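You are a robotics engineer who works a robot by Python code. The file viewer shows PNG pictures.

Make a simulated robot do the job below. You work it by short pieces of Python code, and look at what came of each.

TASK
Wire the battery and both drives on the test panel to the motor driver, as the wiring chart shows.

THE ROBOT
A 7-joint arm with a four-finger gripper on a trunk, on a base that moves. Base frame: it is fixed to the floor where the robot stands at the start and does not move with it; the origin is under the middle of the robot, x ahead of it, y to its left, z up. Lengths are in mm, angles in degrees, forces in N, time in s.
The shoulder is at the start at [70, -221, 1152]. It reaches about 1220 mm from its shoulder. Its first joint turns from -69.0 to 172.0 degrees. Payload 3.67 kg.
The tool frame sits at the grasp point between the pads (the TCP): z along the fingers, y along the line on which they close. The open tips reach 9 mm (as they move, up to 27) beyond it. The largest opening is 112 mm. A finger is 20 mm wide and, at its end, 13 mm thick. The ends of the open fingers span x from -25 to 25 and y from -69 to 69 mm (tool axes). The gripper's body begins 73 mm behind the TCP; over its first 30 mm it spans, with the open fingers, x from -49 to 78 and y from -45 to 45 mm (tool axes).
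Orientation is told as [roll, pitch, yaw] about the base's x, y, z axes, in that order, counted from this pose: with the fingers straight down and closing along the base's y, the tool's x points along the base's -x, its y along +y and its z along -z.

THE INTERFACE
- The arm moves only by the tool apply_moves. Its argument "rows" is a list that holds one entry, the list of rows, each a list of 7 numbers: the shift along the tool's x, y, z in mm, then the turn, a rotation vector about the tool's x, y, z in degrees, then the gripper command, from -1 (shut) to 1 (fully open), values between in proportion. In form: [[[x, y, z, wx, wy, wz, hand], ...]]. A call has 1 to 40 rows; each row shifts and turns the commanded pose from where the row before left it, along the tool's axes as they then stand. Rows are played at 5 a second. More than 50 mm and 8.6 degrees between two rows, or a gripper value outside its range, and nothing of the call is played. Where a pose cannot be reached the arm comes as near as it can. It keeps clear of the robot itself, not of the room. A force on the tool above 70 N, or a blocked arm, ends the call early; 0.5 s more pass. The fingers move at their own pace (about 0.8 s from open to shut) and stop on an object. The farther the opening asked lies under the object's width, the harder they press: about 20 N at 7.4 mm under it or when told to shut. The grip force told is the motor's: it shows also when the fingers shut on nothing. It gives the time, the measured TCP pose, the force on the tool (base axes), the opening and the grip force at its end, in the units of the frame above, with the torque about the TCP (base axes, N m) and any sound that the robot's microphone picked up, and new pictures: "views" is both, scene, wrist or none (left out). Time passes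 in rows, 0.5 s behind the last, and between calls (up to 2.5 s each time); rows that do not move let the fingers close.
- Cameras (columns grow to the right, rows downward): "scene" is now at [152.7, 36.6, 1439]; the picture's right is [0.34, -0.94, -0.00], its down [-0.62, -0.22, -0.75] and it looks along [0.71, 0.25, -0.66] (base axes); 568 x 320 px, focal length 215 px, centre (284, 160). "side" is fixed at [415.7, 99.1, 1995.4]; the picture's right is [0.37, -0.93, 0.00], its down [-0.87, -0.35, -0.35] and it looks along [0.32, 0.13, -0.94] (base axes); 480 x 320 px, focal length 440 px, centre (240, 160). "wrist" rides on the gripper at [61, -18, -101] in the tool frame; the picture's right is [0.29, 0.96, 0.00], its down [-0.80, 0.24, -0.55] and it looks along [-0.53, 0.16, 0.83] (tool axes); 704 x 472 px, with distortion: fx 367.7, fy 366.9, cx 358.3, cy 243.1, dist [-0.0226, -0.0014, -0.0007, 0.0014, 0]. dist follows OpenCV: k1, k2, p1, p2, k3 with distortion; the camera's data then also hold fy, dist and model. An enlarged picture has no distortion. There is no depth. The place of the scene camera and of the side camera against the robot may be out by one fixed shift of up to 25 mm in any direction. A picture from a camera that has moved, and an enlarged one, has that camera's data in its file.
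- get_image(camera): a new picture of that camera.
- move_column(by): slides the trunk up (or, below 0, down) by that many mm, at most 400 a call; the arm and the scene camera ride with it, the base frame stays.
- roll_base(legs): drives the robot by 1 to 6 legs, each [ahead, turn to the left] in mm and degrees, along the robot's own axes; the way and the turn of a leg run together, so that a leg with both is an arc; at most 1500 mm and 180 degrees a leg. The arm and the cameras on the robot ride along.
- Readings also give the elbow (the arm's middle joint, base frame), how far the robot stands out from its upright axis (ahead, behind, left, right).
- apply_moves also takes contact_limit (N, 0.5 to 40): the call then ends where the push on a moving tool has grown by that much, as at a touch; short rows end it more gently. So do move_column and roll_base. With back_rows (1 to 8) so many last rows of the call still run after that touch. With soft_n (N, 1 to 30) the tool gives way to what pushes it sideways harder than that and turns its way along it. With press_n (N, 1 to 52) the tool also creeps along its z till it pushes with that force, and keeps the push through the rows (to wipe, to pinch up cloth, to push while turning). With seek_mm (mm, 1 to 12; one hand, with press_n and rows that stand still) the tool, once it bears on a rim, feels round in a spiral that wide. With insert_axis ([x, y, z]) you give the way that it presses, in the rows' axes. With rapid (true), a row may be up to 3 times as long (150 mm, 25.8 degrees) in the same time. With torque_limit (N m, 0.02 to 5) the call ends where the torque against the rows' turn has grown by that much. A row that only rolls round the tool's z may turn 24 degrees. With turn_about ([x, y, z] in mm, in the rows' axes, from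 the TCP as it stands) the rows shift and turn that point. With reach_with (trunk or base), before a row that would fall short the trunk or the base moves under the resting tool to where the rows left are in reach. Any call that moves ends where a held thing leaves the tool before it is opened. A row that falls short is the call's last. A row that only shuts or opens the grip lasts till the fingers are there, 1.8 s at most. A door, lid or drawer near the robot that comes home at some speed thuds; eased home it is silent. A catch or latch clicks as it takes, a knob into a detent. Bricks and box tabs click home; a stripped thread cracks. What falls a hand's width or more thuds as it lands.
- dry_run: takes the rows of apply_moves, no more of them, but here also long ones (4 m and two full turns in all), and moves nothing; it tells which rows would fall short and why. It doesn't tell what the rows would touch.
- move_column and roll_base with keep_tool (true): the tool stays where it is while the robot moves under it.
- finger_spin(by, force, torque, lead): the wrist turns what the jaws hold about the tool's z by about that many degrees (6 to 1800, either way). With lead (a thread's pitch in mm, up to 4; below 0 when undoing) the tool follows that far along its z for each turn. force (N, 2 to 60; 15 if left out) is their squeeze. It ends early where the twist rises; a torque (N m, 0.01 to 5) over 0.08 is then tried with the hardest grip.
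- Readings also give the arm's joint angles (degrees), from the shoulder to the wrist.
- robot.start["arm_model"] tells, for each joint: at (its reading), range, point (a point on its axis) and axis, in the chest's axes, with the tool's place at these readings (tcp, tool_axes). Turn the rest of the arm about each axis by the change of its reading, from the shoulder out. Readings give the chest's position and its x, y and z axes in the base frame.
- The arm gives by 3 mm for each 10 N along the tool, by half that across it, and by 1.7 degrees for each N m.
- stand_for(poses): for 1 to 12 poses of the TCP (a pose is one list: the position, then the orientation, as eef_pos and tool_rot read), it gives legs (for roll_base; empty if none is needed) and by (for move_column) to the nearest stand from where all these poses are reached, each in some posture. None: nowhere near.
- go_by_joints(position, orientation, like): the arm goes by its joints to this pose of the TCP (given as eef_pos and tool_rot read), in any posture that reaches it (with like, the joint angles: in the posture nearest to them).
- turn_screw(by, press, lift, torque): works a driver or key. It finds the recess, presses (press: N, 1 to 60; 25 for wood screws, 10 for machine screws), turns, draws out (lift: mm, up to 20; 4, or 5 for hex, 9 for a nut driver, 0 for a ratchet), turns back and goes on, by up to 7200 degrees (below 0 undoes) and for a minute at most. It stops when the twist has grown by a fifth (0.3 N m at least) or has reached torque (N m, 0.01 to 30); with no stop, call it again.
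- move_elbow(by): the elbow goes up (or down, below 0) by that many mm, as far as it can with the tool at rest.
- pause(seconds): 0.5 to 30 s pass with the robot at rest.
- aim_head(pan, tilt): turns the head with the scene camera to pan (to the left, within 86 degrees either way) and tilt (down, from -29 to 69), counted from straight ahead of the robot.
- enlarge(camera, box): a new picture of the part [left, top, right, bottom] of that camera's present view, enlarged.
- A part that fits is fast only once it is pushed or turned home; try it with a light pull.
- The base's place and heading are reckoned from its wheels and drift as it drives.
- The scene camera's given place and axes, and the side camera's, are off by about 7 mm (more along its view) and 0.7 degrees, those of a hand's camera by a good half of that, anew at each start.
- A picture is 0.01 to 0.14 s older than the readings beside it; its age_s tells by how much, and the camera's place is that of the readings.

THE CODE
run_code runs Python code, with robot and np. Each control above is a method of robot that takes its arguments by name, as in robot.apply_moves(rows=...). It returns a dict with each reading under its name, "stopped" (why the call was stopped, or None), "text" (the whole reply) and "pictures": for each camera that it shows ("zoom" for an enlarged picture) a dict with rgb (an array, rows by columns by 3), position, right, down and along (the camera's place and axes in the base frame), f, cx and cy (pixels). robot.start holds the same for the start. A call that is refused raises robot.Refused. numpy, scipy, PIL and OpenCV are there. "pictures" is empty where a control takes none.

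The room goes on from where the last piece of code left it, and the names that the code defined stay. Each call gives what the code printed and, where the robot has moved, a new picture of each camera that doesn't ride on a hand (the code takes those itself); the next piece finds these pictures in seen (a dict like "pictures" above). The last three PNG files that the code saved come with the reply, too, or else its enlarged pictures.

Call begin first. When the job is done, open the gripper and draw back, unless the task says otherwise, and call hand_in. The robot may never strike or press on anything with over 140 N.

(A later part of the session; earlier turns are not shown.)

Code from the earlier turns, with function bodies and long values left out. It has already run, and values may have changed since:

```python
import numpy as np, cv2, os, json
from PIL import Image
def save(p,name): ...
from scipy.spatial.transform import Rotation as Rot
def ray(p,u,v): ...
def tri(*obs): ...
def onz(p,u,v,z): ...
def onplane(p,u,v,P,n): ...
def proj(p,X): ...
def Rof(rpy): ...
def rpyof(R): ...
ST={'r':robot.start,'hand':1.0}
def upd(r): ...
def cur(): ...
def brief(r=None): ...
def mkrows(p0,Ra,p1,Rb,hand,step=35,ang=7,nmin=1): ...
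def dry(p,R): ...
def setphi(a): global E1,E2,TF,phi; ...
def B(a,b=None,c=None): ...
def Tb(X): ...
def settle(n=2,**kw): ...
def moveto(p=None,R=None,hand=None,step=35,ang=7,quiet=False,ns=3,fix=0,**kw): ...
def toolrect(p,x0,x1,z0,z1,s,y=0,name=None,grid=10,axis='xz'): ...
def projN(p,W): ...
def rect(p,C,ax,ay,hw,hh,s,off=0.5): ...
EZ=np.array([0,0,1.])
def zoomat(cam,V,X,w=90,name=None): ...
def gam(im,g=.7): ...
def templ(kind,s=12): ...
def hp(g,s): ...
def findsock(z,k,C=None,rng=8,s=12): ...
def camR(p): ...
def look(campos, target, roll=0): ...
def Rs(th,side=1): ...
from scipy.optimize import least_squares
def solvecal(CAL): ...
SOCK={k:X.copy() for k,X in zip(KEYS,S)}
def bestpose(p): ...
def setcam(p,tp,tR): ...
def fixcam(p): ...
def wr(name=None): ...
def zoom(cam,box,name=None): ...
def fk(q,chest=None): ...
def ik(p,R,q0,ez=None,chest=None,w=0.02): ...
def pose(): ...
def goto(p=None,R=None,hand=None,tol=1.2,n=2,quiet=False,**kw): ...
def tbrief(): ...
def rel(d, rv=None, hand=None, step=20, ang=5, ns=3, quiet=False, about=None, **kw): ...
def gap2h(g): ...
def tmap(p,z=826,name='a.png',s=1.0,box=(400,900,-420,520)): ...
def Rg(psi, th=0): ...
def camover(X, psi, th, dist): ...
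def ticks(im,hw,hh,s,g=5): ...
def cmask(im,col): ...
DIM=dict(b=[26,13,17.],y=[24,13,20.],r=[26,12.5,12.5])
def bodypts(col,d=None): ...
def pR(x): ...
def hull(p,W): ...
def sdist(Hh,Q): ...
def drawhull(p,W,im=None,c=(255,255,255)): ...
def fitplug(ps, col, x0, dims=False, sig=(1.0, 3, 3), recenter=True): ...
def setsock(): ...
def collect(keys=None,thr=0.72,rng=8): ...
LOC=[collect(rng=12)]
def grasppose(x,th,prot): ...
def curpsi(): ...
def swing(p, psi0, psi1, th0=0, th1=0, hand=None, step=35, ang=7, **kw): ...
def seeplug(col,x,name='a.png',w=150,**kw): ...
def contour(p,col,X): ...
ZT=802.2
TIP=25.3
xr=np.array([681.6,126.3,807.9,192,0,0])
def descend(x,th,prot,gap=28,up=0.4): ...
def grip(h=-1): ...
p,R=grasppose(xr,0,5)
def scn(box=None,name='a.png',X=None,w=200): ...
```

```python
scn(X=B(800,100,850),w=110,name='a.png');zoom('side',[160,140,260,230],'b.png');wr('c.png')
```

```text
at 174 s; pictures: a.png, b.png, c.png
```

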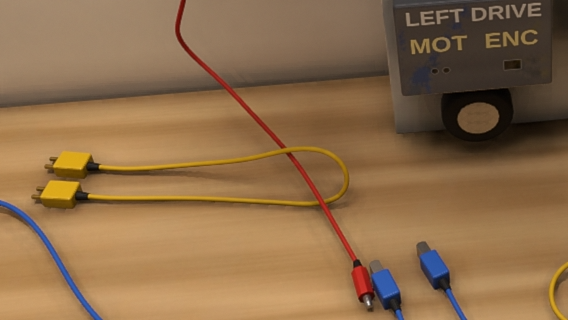

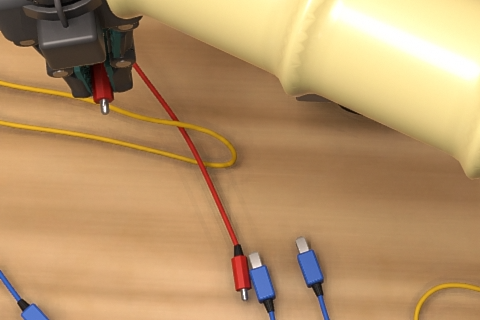

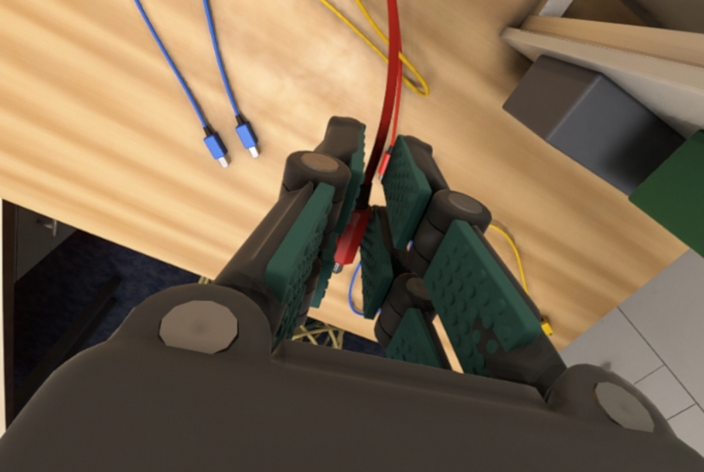

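```python
rel([0,0,80],step=10);scn(X=B(800,100,860),w=130,name='a.png')
upd(robot.move_column(by=80));tbrief();scn(X=B(800,100,860),w=130,name='b.png')
upd(robot.move_column(by=50));tbrief();scn(X=B(800,100,860),w=130,name='c.png')
```

```text
T [ 783.4  131.4 1187.7] rot [0.1, 0.0, -148.3] F [ 0.1 -0.3 -0.1] Tq [0. 0. 0.] gap 12.6 19.8 J [116, 11, 81, 76, -65, -93, -128] elbT [ 541. -282. 1374.]  
T [ 782.   131.8 1266.1] rot [0.1, -0.1, -148.3] F [ 0.4 -0.1 -0.1] Tq [ 0.03 -0.   -0.01] gap 12.6 19.6 J [115, 11, 81, 76, -65, -93, -128] elbT [ 542. -281. 1450.]  
T [ 781.6  132.1 1316.7] rot [0.1, -0.1, -148.3] F [ 0.5 -0.4  0.3] Tq [0.04 0.05 0.  ] gap 12.6 19.7 J [115, 11, 82, 76, -65, -93, -128] elbT [ 541. -284. 1499.]
at 181 s; pictures: scene, side, a.png, b.png, c.png
```

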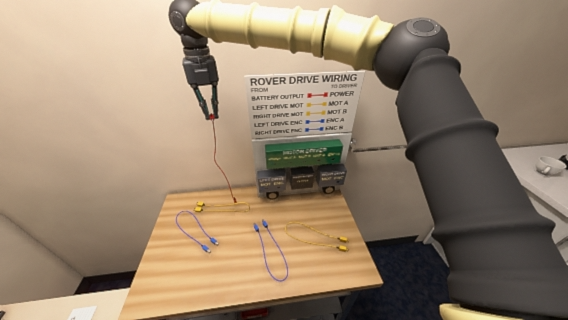

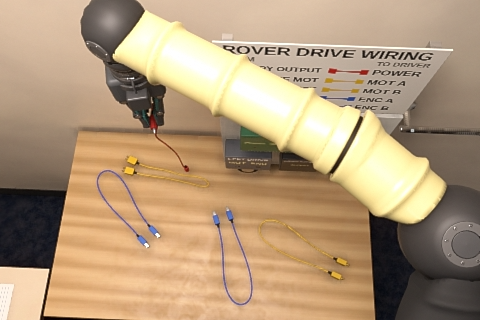

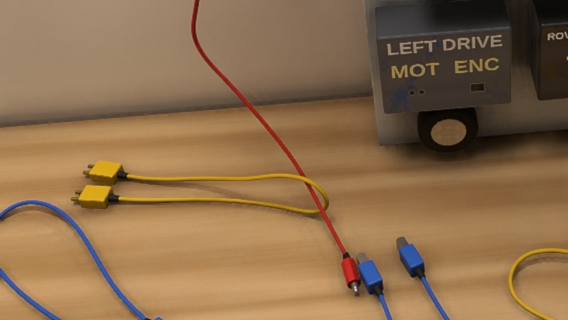

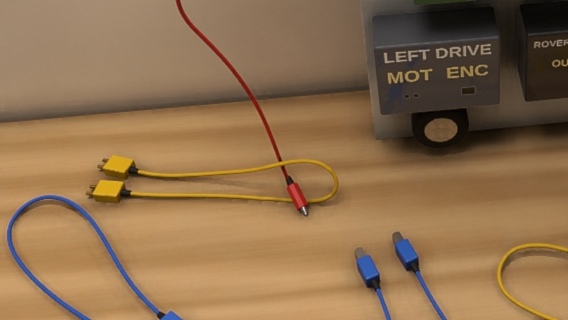

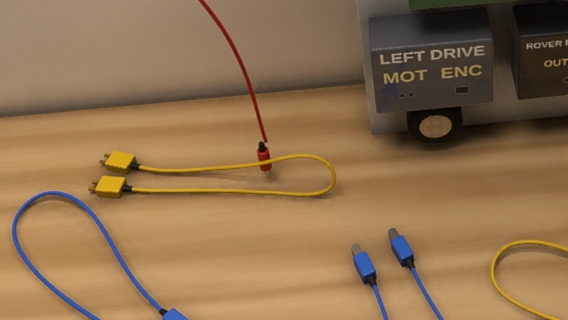

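```python
rel([0,0,50],quiet=True)
swing(B(750,135,1360),192,0,step=10,ang=4)
upd(robot.pause(seconds=3))
a=scn(X=B(720,130,900),w=160,name='a.png');zoom('side',[90,110,270,290],'b.png')
```

```text
T [ 751.3  135.3 1356.4] rot [0.4, 0.0, 19.4] F [-0.3 -0.1 -0.2] Tq [-0.03 -0.01  0.  ] gap 12.6 19.4 J [138, 4, 52, 78, -35, -77, 51] elbT [ 436. -224. 1654.]
at 199 s; pictures: scene, side, a.png, b.png
```

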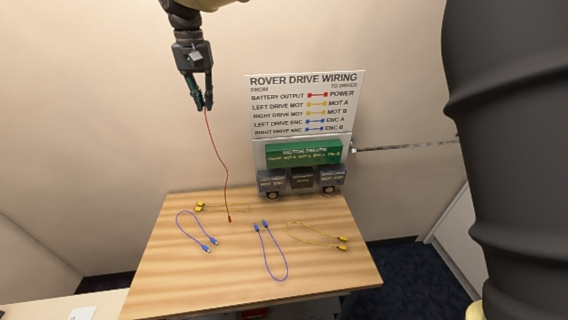

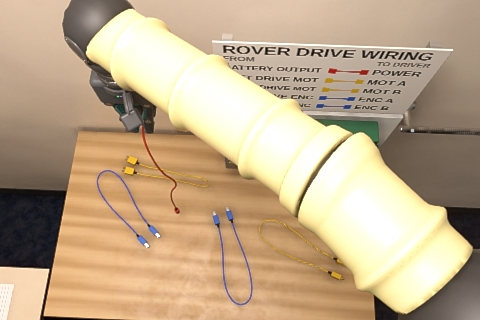

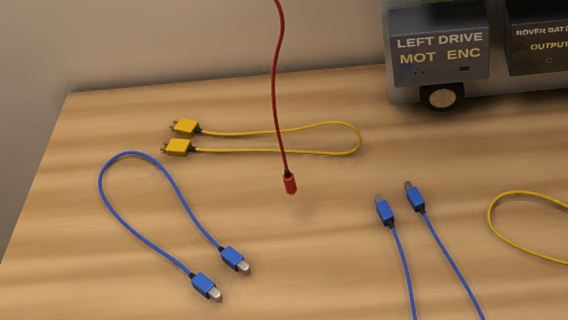

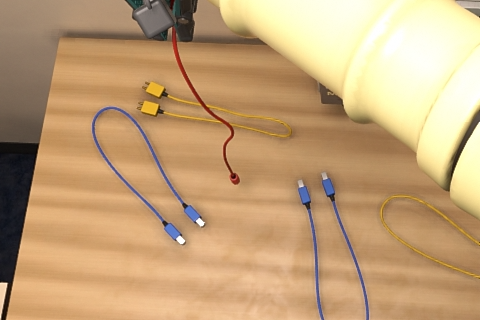

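```python
rel([0,15,0],step=5,quiet=True)
upd(robot.move_column(by=-50))
rel([-50,0,-20],step=8,quiet=True)
upd(robot.move_column(by=-80))
rel([-80,-5,-40],step=8,quiet=True)
rel([-40,-15,-100],step=8)
a=scn(X=B(650,130,900),w=200,name='a.png')
```

```text
T [ 580.8  129.7 1069.1] rot [0.4, -0.1, 19.5] F [-0.  -0.2 -0.2] Tq [-0.01  0.    0.04] gap 12.6 19.6 J [143, 5, 50, 110, -39, -53, 68] elbT [ 406. -234. 1552.]
at 213 s; pictures: scene, side, a.png
```

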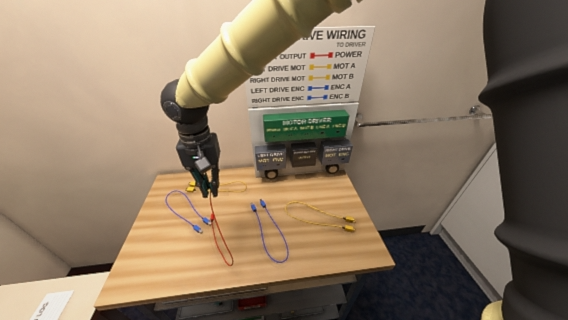

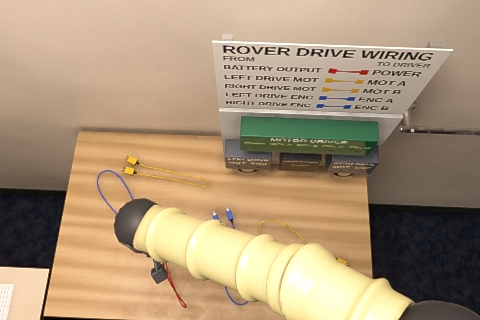

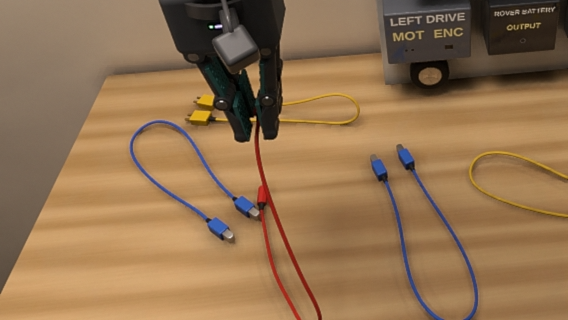

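```python
rel([50,-25,-110],step=8,quiet=True)
rel([50,-10,-90],step=8)
goto(B(690,100,840),Rg(0,0),step=5)
r=rel([0,0,-16],step=1,contact_limit=2,ns=0)
rel([0,0,1.2],quiet=True);grip(gap2h(28));rel([0,0,80],step=10)
wr('a.png')
```

```text
T [680.6  96.4 867.7] rot [0.4, 0.0, 19.5] F [-0.1 -0.1 -0.3] Tq [0.02 0.02 0.  ] gap 12.6 19.6 J [126, 0, 38, 102, -48, -41, 64] elbT [ 510. -197. 1433.]  
T [689.6  99.8 840.2] rot [-0.2, 0.0, 19.3] F [ 0.4  0.  -0.4] Tq [ 0.02 -0.01 -0.04] gap 12.6 19.4 J [123, -1, 37, 99, -49, -41, 64] elbT [ 523. -182. 1408.]  
T [690.2  99.3 827.8] rot [-0.2, -0.1, 19.3] F [ 0.2 -0.2  0.5] Tq [-0.   -0.01  0.01] gap 12.6 19.8 J [122, -2, 36, 99, -49, -40, 64] elbT [ 525. -182. 1405.] STOP stopped in row 15: the force on the tool changed by as much as was asked; the commanded pose now lies on the row's line, as far along as the tool got 
T [689.9 100.9 828.5] rot [-0.2, 0.0, 19.3] F [ 0.   0.2 -0.3] Tq [ 0.01  0.03 -0.02] gap 28.2 0.0 J [122, -2, 36, 99, -49, -40, 64] elbT [ 525. -182. 1405.]  
T [690.   99.9 909.3] rot [-0.2, 0.0, 19.3] F [ 0.1 -0.2  0.1] Tq [-0.02  0.03  0.02] gap 27.5 0.0 J [128, 1, 39, 100, -46, -46, 62] elbT [ 500. -205. 1449.]
at 232 s; pictures: scene, side, a.png
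```

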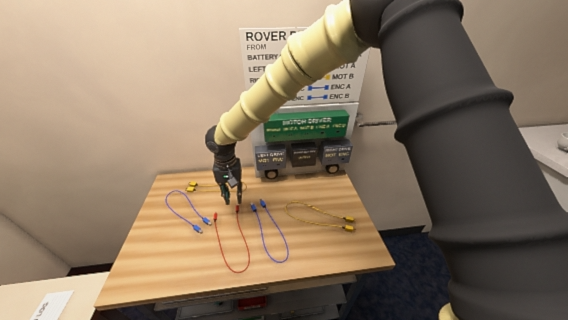

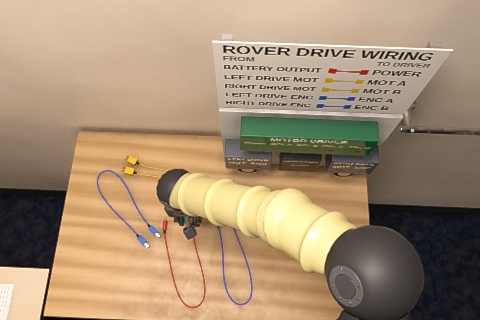

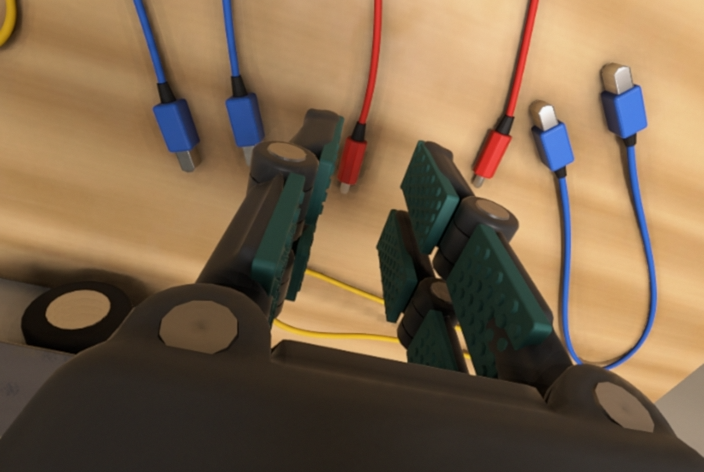

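```python
cen=B(845,295,812)
rel([0,0,40],quiet=True)
p,R=camover(cen,75,0,225);print(Tb(p));swing(p,0,75,hand=gap2h(70))
V=wr('a.png');Y1=zoomat('wrist',V,cen,230,'b.png')
p,R=camover(cen,10,0,225);print(Tb(p));swing(p,75,10)
V=wr();Y2=zoomat('wrist',V,cen,230,'c.png')
```

```text
[840.3  256.02 905.02]
T [839.6 255.9 906.8] rot [0.1, -0.1, 94.8] F [0.5 0.1 0. ] Tq [ 0.01 -0.    0.  ] gap 69.6 0.0 J [107, -9, 56, 60, -55, -69, -18] elbT [ 564. -109. 1279.]  
[807.69 282.78 905.02]
T [807.4 283.2 906.4] rot [0.1, -0.1, 29.6] F [-0.2 -0.1 -0.3] Tq [0.01 0.03 0.04] gap 69.6 0.1 J [112, -13, 48, 63, -44, -64, 47] elbT [ 542.  -72. 1318.]
at 239 s; pictures: scene, side, a.png, b.png, c.png
```

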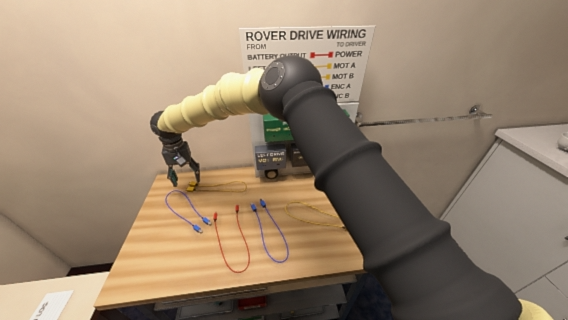

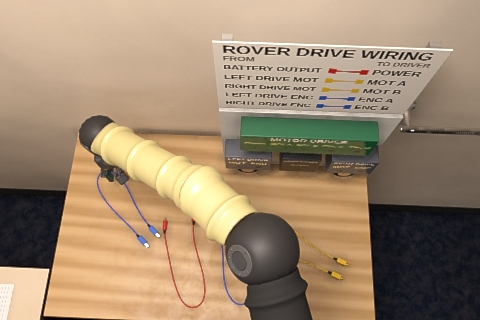

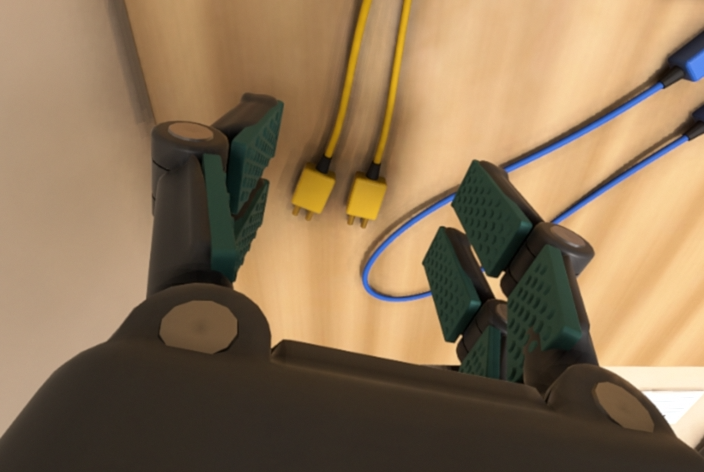

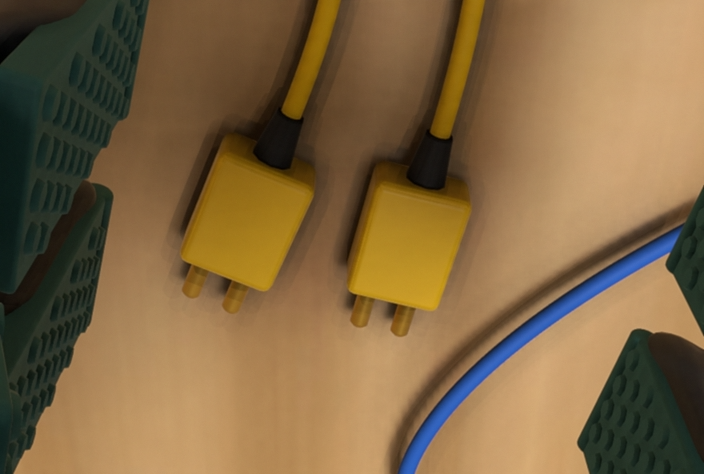

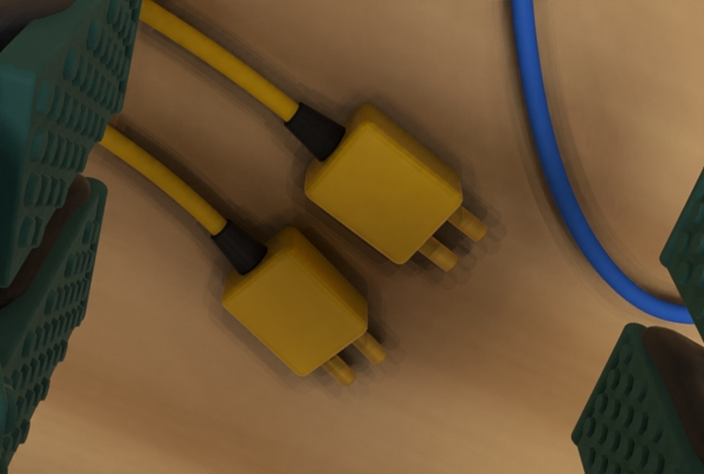

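```python
def fitplug(ps,col,x0,dims=False,sig=(1.0,3,3),recenter=True):
    x0=np.array(x0,float);cen=lambda x:B(x[:3])-pR(x)[:,0]*DIM[col][0]/2
    flat=abs(x0[5])>45;r0=x0[5] if col=='r' else (90 if flat else 0)
    if col=='r': r0=0
    cs=[contour(p,col,cen(x0)) for p in ps]
    if recenter: x0[:2]+=Tb(onz(ps[0],*cs[0][2],cen(x0)[2])-cen(x0))[:2]
    def res(x):
        d=x[6:9] if dims else DIM[col];W=bodypts(col,d)@pR(x).T+B(x[:3]);r=[]
        for p,(c,sc,_) in zip(ps,cs): r.append((sdist(hull(p,W),c)+.5)/sc/0.15)
        r=np.concatenate(r);r=np.sign(r)*np.sqrt(np.log1p(r*r))*.35
        return np.r_[r,(W[:,2].min()-ZT)/sig[0],x[4]/sig[1],(x[5]-r0)/sig[2]]
    x=np.r_[x0,DIM[col]] if dims else x0
    best=min((least_squares(res,x+np.r_[0,0,0,dy,np.zeros(len(x)-4)]) for dy in(0,-8,8)),key=lambda s:s.cost)
    x=best.x;W=bodypts(col,x[6:9] if dims else None)@pR(x).T+B(x[:3]);ims=[]
    for p,(c,sc,_) in zip(ps,cs):
        im=drawhull(p,W)
        for q in c[::3]: cv2.circle(im,(int(q[0]),int(q[1])),1,(0,255,0))
        ims.append(im)
    return x,best.cost/len(ps),ims
DIM['y']=[24,12,20];out=[]
for x0 in ([830,305,808,75,0,90],[865,303,808,68,0,90]):
    for z in (Y1,Y2):
        x,c,ims=fitplug([z],'y',x0,dims=True,sig=(.05,.3,.3));print(x,c);out.append(ims[0])
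Image.fromarray(np.vstack([np.hstack(out[:2]),np.hstack(out[2:4])])).save('a.png')
Image.fromarray(ticks(gam(rect(LOC[0],SOCK['BAT'],-E2,-EZ,240,170,2.5)),240,170,2.5,10)).save('b.png')
```

```text
[836.72 308.34 808.48  77.05   0.    89.99  25.24  12.56  19.1 ] 6.042765536298718
[835.28 308.9  811.8   76.89   0.02  89.99  25.37  19.2   17.28] 7.753081558454559
[870.88 303.63 808.37  67.41   0.    90.01  25.5   12.34  19.09] 3.5380116589125055
[870.15 303.65 808.72  67.46  -0.    90.02  25.02  13.02  19.31] 3.2290135736365624
at 239 s; pictures: a.png, b.png
```

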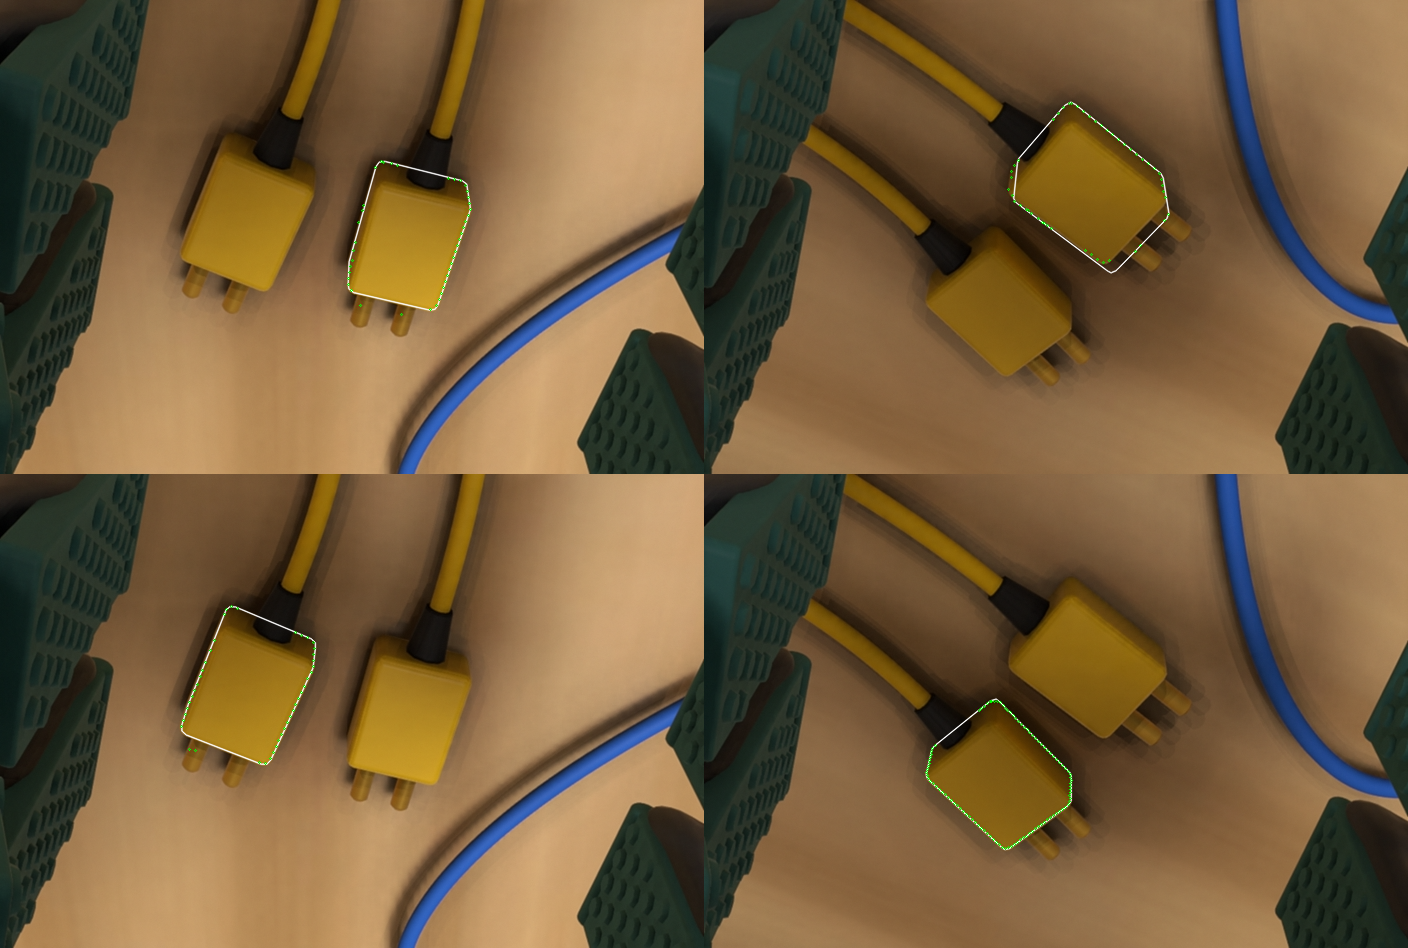

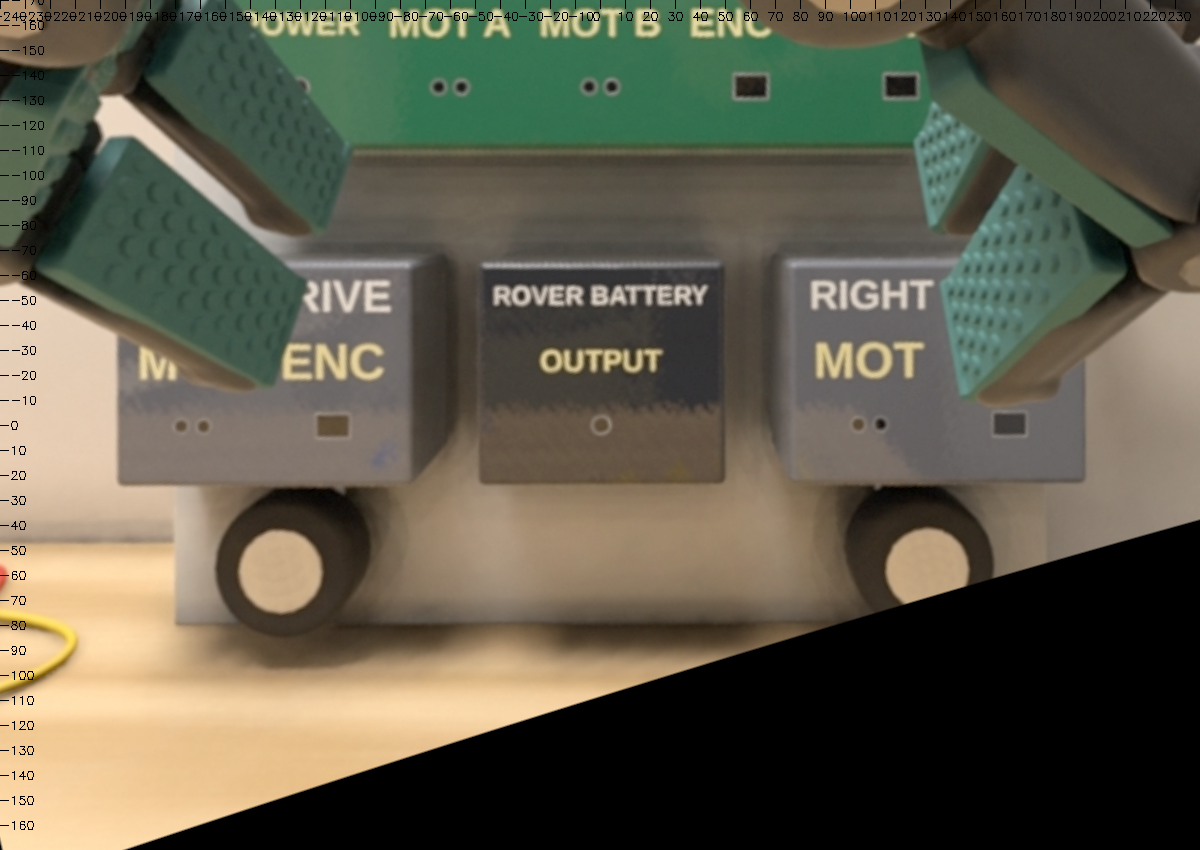

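```python
DIM['y']=[25.3,12.6,19.1]
xy=np.array([836.3,308.6,808.5,77,0,90])
def foot(V,p,R,gap,z=806,name='a.png',c=None,hw=70,s=4.5,im=None,col=(255,0,255)):
    c=Tb(p) if c is None else c
    box=(c[0]-hw,c[0]+hw,c[1]-hw,c[1]+hw)
    if im is None: im=tmap(V,z,None,s,box)
    for xs in((-25,-5),(5,25)):
        for sg in(1,-1):
            P=np.array([Tb(p+R@np.array([a,sg*b,TIP])) for a,b in((xs[0],gap/2),(xs[1],gap/2),(xs[1],gap/2+13),(xs[0],gap/2+13))])
            cv2.polylines(im,[np.c_[(box[3]-P[:,1])*s,(box[1]-P[:,0])*s].astype('i4')],True,col,1)
    if name: Image.fromarray(im).save(name)
    return im
p,R=camover(B(838,270,812),80,0,235);swing(p,10,80,hand=1)
V=wr()
p,R=grasppose(xy,0,29);c=Tb(p)
im=foot(V,p,R,13,c=c);p,R=grasppose(xy,7,14.5);foot(V,p,R,25,c=c,im=im,col=(0,160,0));
```

```text
T [838.1 226.8 912.1] rot [0.0, 0.1, 99.1] F [ 0.3  0.1 -0.3] Tq [ 0.   -0.02  0.01] gap 112.1 0.1 J [108, -5, 56, 64, -56, -69, -22] elbT [ 566. -140. 1288.]
at 242 s; pictures: scene, side, a.png
```

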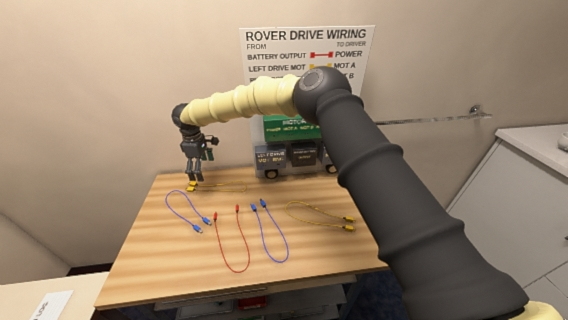

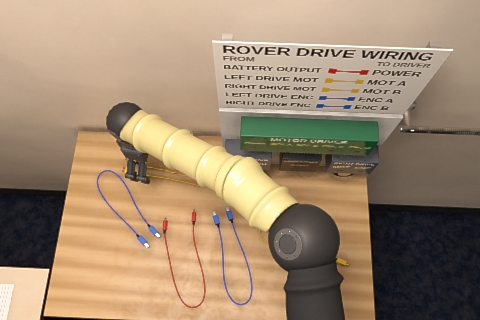

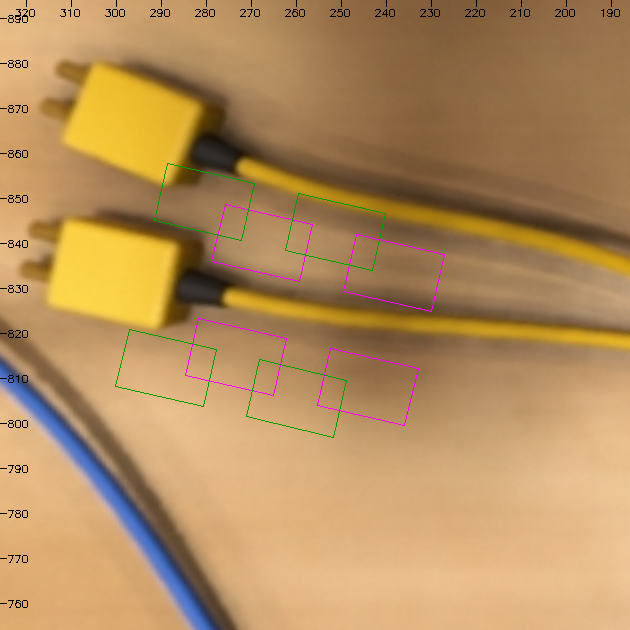

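```python
x_=xy.copy();x_[0]+=1.2;x_[3]=78
if descend(x_,0,29,gap=13,up=1.2):
    wr('a.png')
    for g in (20,27,34,41):
        rel([1.5,-0.3,0],hand=gap2h(g),ns=1,quiet=True)
    tbrief();wr('b.png')
    rel([-6,1.2,0],hand=gap2h(28),quiet=True);rel([0,0,70],step=10)
    rel([0,10,0],hand=gap2h(60));V=wr()
    p,R=grasppose(xy,7,14.5);foot(V,p,R,25,name='c.png');
```

```text
T [827.3 255.1 826.1] rot [0.3, 0.4, 97.4] F [-0.4  0.1  1.7] Tq [0.05 0.   0.03] gap 13.2 0.1 J [102, -9, 53, 61, -58, -65, -19] elbT [ 569. -105. 1235.] STOP stopped in row 8: the force on the tool changed by as much as was asked; the commanded pose now lies on the row's line, as far along as the tool got 
at [ 0.78 -0.67  0.25] F [ 0.07 -0.18 -0.25]
T [833.4 252.6 827.6] rot [-0.1, 0.3, 97.3] F [-0.5  0.2  0.2] Tq [0.02 0.02 0.01] gap 41.4 0.1 J [102, -9, 53, 60, -58, -65, -20] elbT [ 573. -106. 1236.]  
T [827.  253.8 898.4] rot [0.0, 0.3, 97.4] F [-0.1 -0.1  0.4] Tq [ 0.01 -0.    0.04] gap 28.2 0.2 J [108, -8, 55, 62, -55, -68, -20] elbT [ 566. -115. 1281.]  
T [827.2 262.2 896.6] rot [0.0, 0.3, 97.3] F [-0.2  0.  -0. ] Tq [-0.01 -0.01  0.01] gap 60.6 0.1 J [107, -9, 55, 61, -55, -68, -20] elbT [ 561. -108. 1278.]
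at 257 s; pictures: scene, side, a.png, b.png, c.png
```

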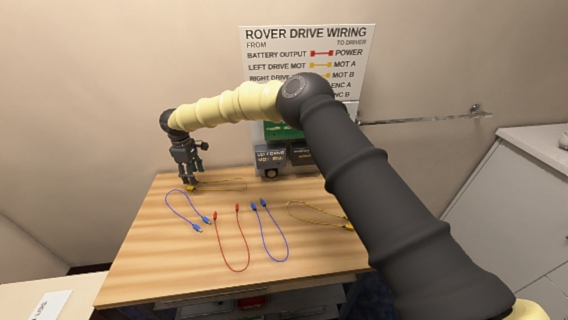

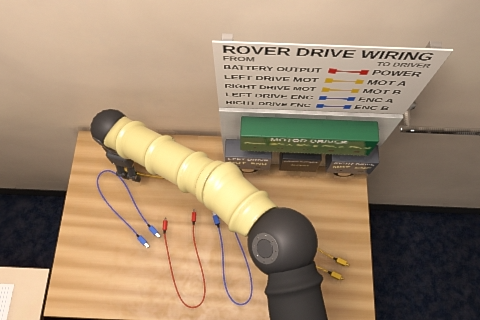

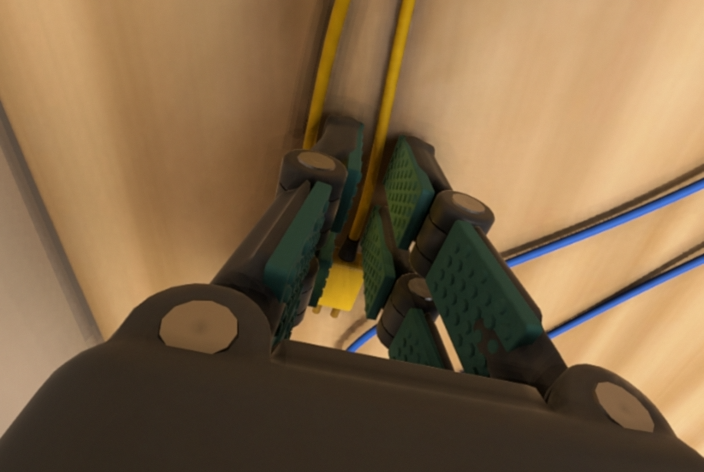

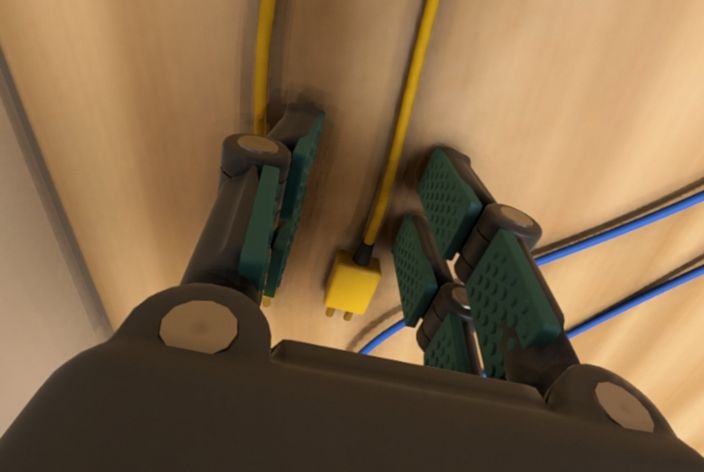

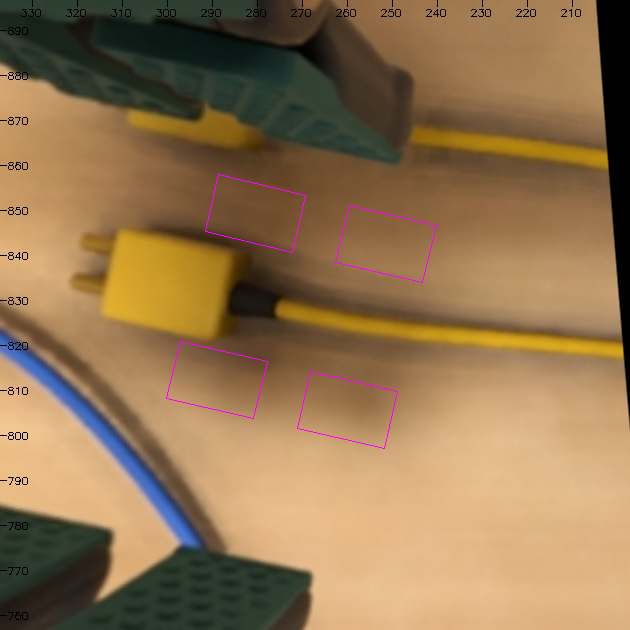

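```python
xy=np.array([878,305,808.5,80,0,90])
p,R=grasppose(xy,7,14.5)
goto(p+[0,0,70]+B(-5,0,0),R,hand=gap2h(50),n=0,contact_limit=5)
xy=seeplug('y',xy);V=wr()
p,R=grasppose(xy,7,14.5);foot(V,p,R,28,name='b.png');
print(Tb(onz(Y1,0,0,ZT)))
tmap(V,ZT,'c.png',2,(780,1000,150,420));
```

```text
T [867.9 264.2 900.6] rot [0.3, -6.7, 99.7] F [ 0.1 -0.3 -0.2] Tq [ 0.04 -0.01  0.  ] gap 49.0 0.0 J [105, -8, 57, 56, -54, -65, -27] elbT [ 570. -118. 1256.]  
plug [878.64 303.05 808.74  78.52  -0.47  90.23] 5.3
[911.22 253.23 802.2 ]
at 259 s; pictures: scene, side, a.png, b.png, c.png
```

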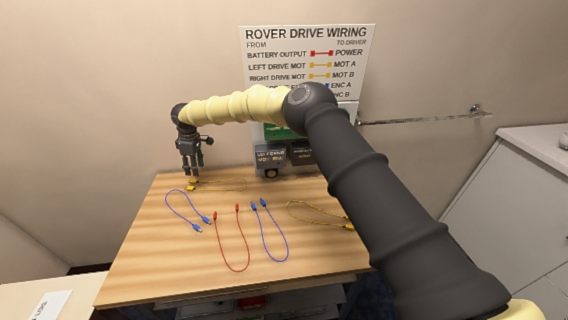

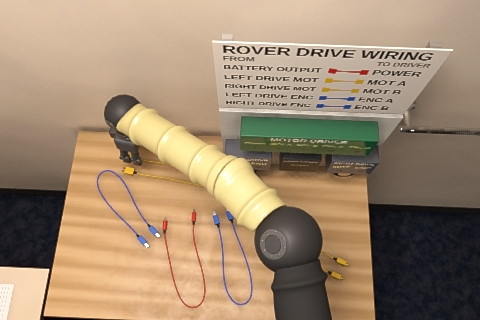

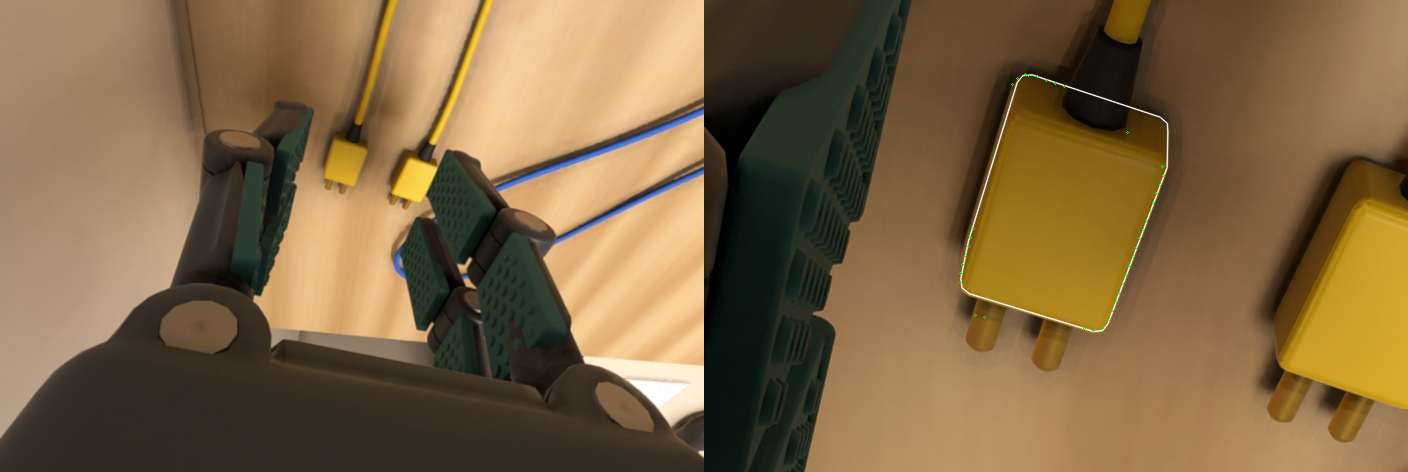

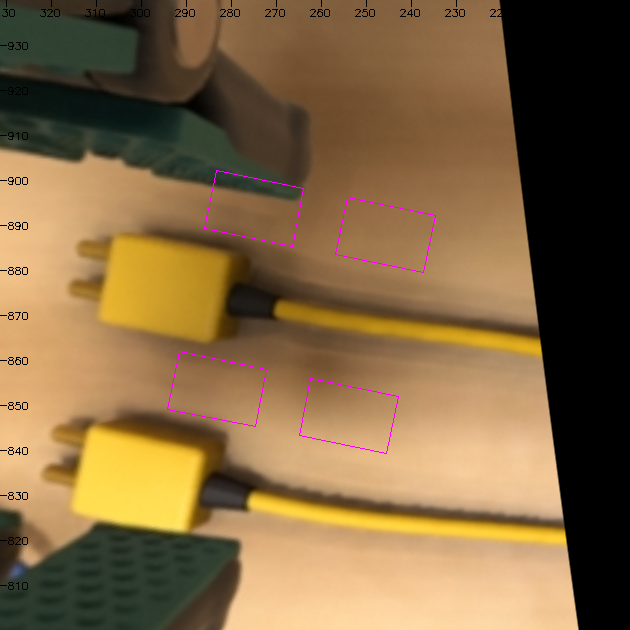

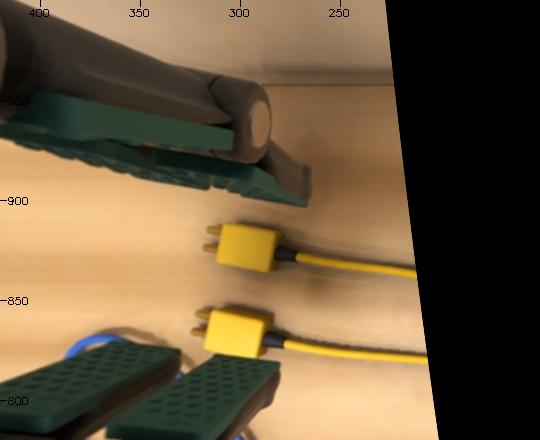

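```python
if descend(xy,7,14,gap=28,up=0.7):
    V=wr();xy2=seeplug('y',xy,w=170)
    print('in tool',V['bR'].T@(B(xy2[:3])-V['bp']))
    grip();G0=zoom('wrist',[270,190,420,340],'b.png');rel([0,0,15],step=3);G1=zoom('wrist',[270,190,420,340],'c.png')
```

```text
T [870.2 262.7 830.7] rot [-0.1, -6.9, 98.2] F [-0.5  0.2  0.8] Tq [0.01 0.06 0.01] gap 28.4 0.1 J [100, -9, 55, 55, -55, -61, -26] elbT [ 580. -113. 1216.] STOP stopped in row 7: the force on the tool changed by as much as was asked; the commanded pose now lies on the row's line, as far along as the tool got 
at [-0.75  0.98 -0.28] F [-0.3  -0.35  0.76]
plug [878.4  301.25 809.04  78.79  -0.56  87.83] 4.1
in tool [-36.42  -1.14  25.65]
T [869.9 262.6 829.8] rot [-0.1, -6.9, 98.2] F [-0.2 -0.1  0.4] Tq [-0.    0.02  0.02] gap 20.1 19.3 J [100, -9, 55, 55, -55, -61, -26] elbT [ 575. -112. 1218.]  
T [870.8 263.8 846.7] rot [-0.1, -6.9, 98.2] F [-0.4 -0.4  0. ] Tq [ 0.02 -0.02  0.02] gap 20.1 19.7 J [102, -8, 55, 55, -54, -62, -26] elbT [ 576. -112. 1228.]
at 269 s; pictures: scene, side, a.png, b.png, c.png
```

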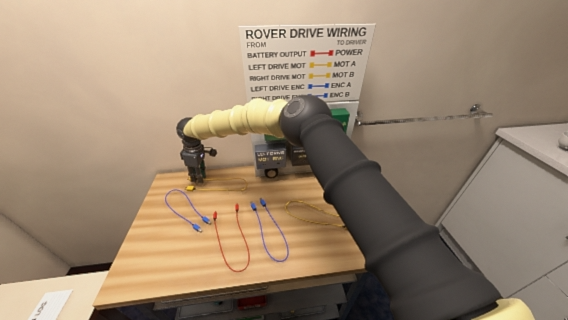

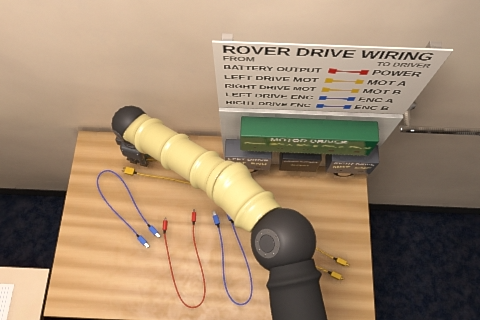

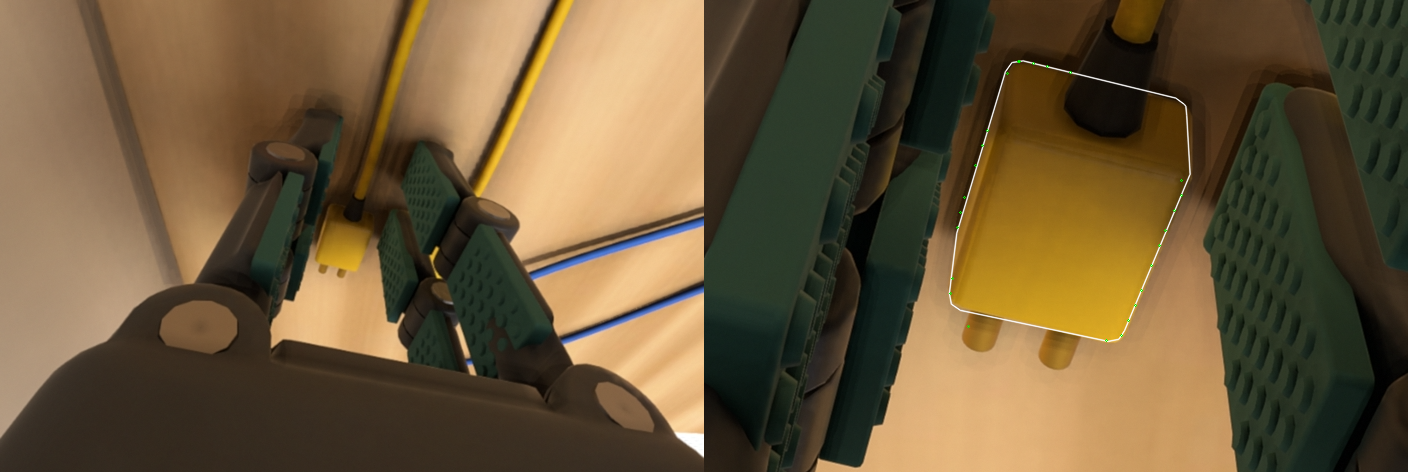

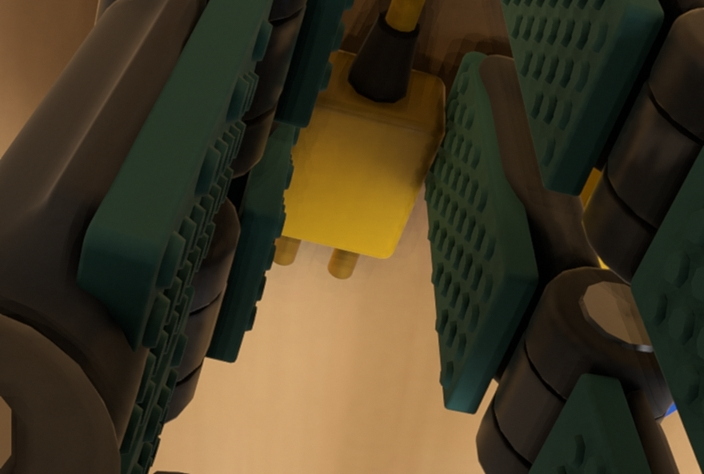

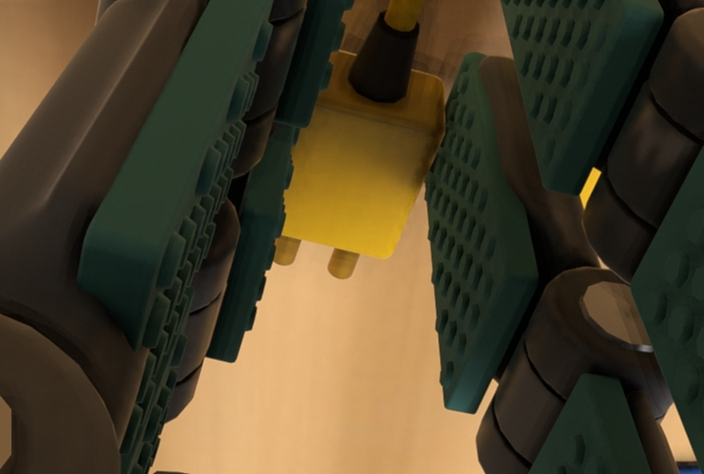

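```python
def toolcam(z):
    q=dict(z);return setcam(q,np.zeros(3),np.eye(3))
PIN=dict(y=8.5,b=12,r=9.5)
def pinpts(col,L=None):
    L=L or PIN[col];q=np.arange(16)*np.pi/8;out=[]
    if col=='b':
        return [np.array([[a,b*(4-c),d*(6-c)] for a,c in((0,0),(L-1.5,0),(L,1.2)) for b in(1,-1) for d in(1,-1)])]
    for zc in((4.5,-4.5) if col=='y' else (0,)):
        r=2 if col=='y' else 2.75
        out.append(np.vstack([np.c_[0*q+a,rr*np.cos(q),zc+rr*np.sin(q)] for a,rr in((0,r),(L-1.2,r),(L,r-1))]))
    return out
def hR(th,flat,yaw=0,roll=0):
    # plug axes in the tool frame
    t=np.radians(th);a=np.array([-np.cos(t),0,np.sin(t)]);u=np.array([-np.sin(t),0,-np.cos(t)]);l=np.cross(u,a)
    return np.array([a,l,u]).T@Rot.from_euler('ZX',[yaw,roll+(90 if flat else 0)],degrees=True).as_matrix()
def overlay(z,col,F,Rp,name=None,gap=None,im=None):
    q=toolcam(z);im=gam(z['rgb'],.8) if im is None else im
    drawhull(q,bodypts(col)@Rp.T+F,im)
    for P in pinpts(col): drawhull(q,P@Rp.T+F,im,(0,255,255))
    if gap:
        for xs in((-25,-5),(5,25)):
            drawhull(q,np.array([[a,gap/2,c] for a in xs for c in(TIP,-17)]),im,(255,0,255))
    if name: Image.fromarray(im).save(name)
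    return im
overlay(G1,'y',np.array([-36.4,-1.1,25.65]),hR(7,1),'a.png',gap=20.1)
z=zoom('wrist',[300,110,480,330]);overlay(z,'y',np.array([-36.4,-1.1,25.65]),hR(7,1),'b.png',gap=20.1);
```

```text
at 269 s; pictures: a.png, b.png
```

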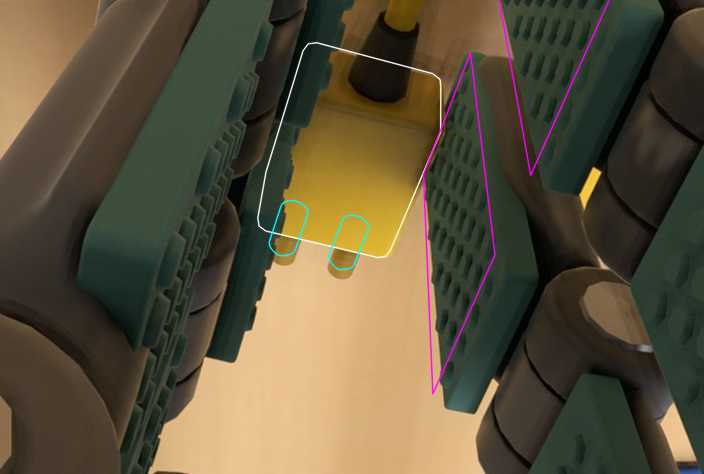

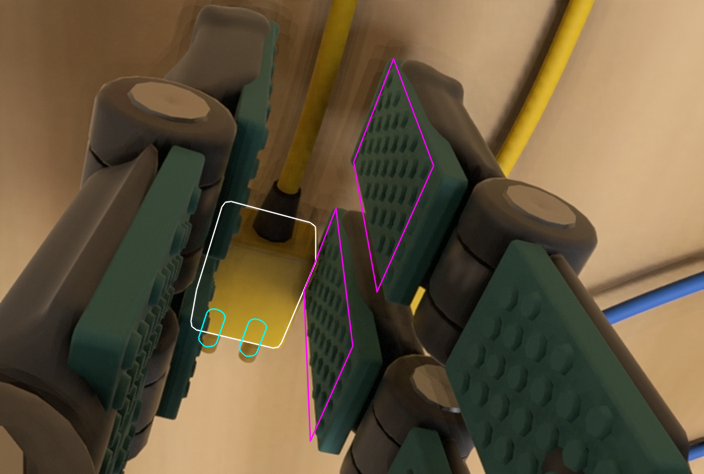

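```python
def trel(d,**kw): return rel(Tb(cur()[1]@np.array(d,float)),**kw)
rel([0,0,-12],step=3,quiet=True);rel([0,0,-6],step=1,contact_limit=2,ns=0,quiet=True);rel([0,0,0.9],quiet=True)
grip(gap2h(28))
d=np.array([np.cos(np.radians(78.7)),np.sin(np.radians(78.7)),0]);rel(-2.6*d)
V=wr();xy2=seeplug('y',xy2,w=170,sig=(.15,.3,.3));FH=V['bR'].T@(B(xy2[:3])-V['bp']);print('in tool',FH)
grip();rel([0,0,15],step=3);G1=zoom('wrist',[285,195,395,305])
PIN['y']=10
overlay(G1,'y',FH,hR(7,1),'b.png',gap=20.1);
```

```text
T [871.  263.5 830.5] rot [-0.1, -6.9, 98.2] F [-0.3 -0.2  0.8] Tq [ 0.03  0.01 -0.01] gap 20.1 19.9 J [100, -9, 54, 55, -54, -61, -26] elbT [ 575. -107. 1219.] STOP stopped in row 6: the force on the tool changed by as much as was asked; the commanded pose now lies on the row's line, as far along as the tool got 
T [870.  263.1 832.2] rot [-0.1, -6.9, 98.2] F [0.  0.1 0.2] Tq [ 0.01  0.01 -0.03] gap 28.5 0.2 J [101, -9, 54, 55, -54, -61, -26] elbT [ 576. -110. 1220.]  
T [869.8 261.3 830.8] rot [-0.1, -6.9, 98.2] F [ 0.1 -0.  -0. ] Tq [ 0.    0.   -0.01] gap 28.5 0.1 J [101, -8, 54, 56, -54, -61, -26] elbT [ 575. -117. 1222.]  
plug [880.87 310.45 808.51  77.19   0.01  89.99] 8.8
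in tool [-47.87  -1.66  28.22]
T [870.1 261.2 830.5] rot [-0.1, -6.9, 98.2] F [-0.  -0.  -0.1] Tq [-0.   -0.03  0.01] gap 20.4 20.2 J [101, -8, 54, 56, -54, -61, -26] elbT [ 575. -117. 1222.]  
T [870.1 259.1 847. ] rot [-0.1, -6.9, 98.2] F [0.  0.2 0. ] Tq [ 0.01 -0.03  0.02] gap 20.4 19.7 J [102, -8, 54, 56, -54, -61, -26] elbT [ 575. -115. 1231.]
at 279 s; pictures: scene, side, a.png, b.png
```

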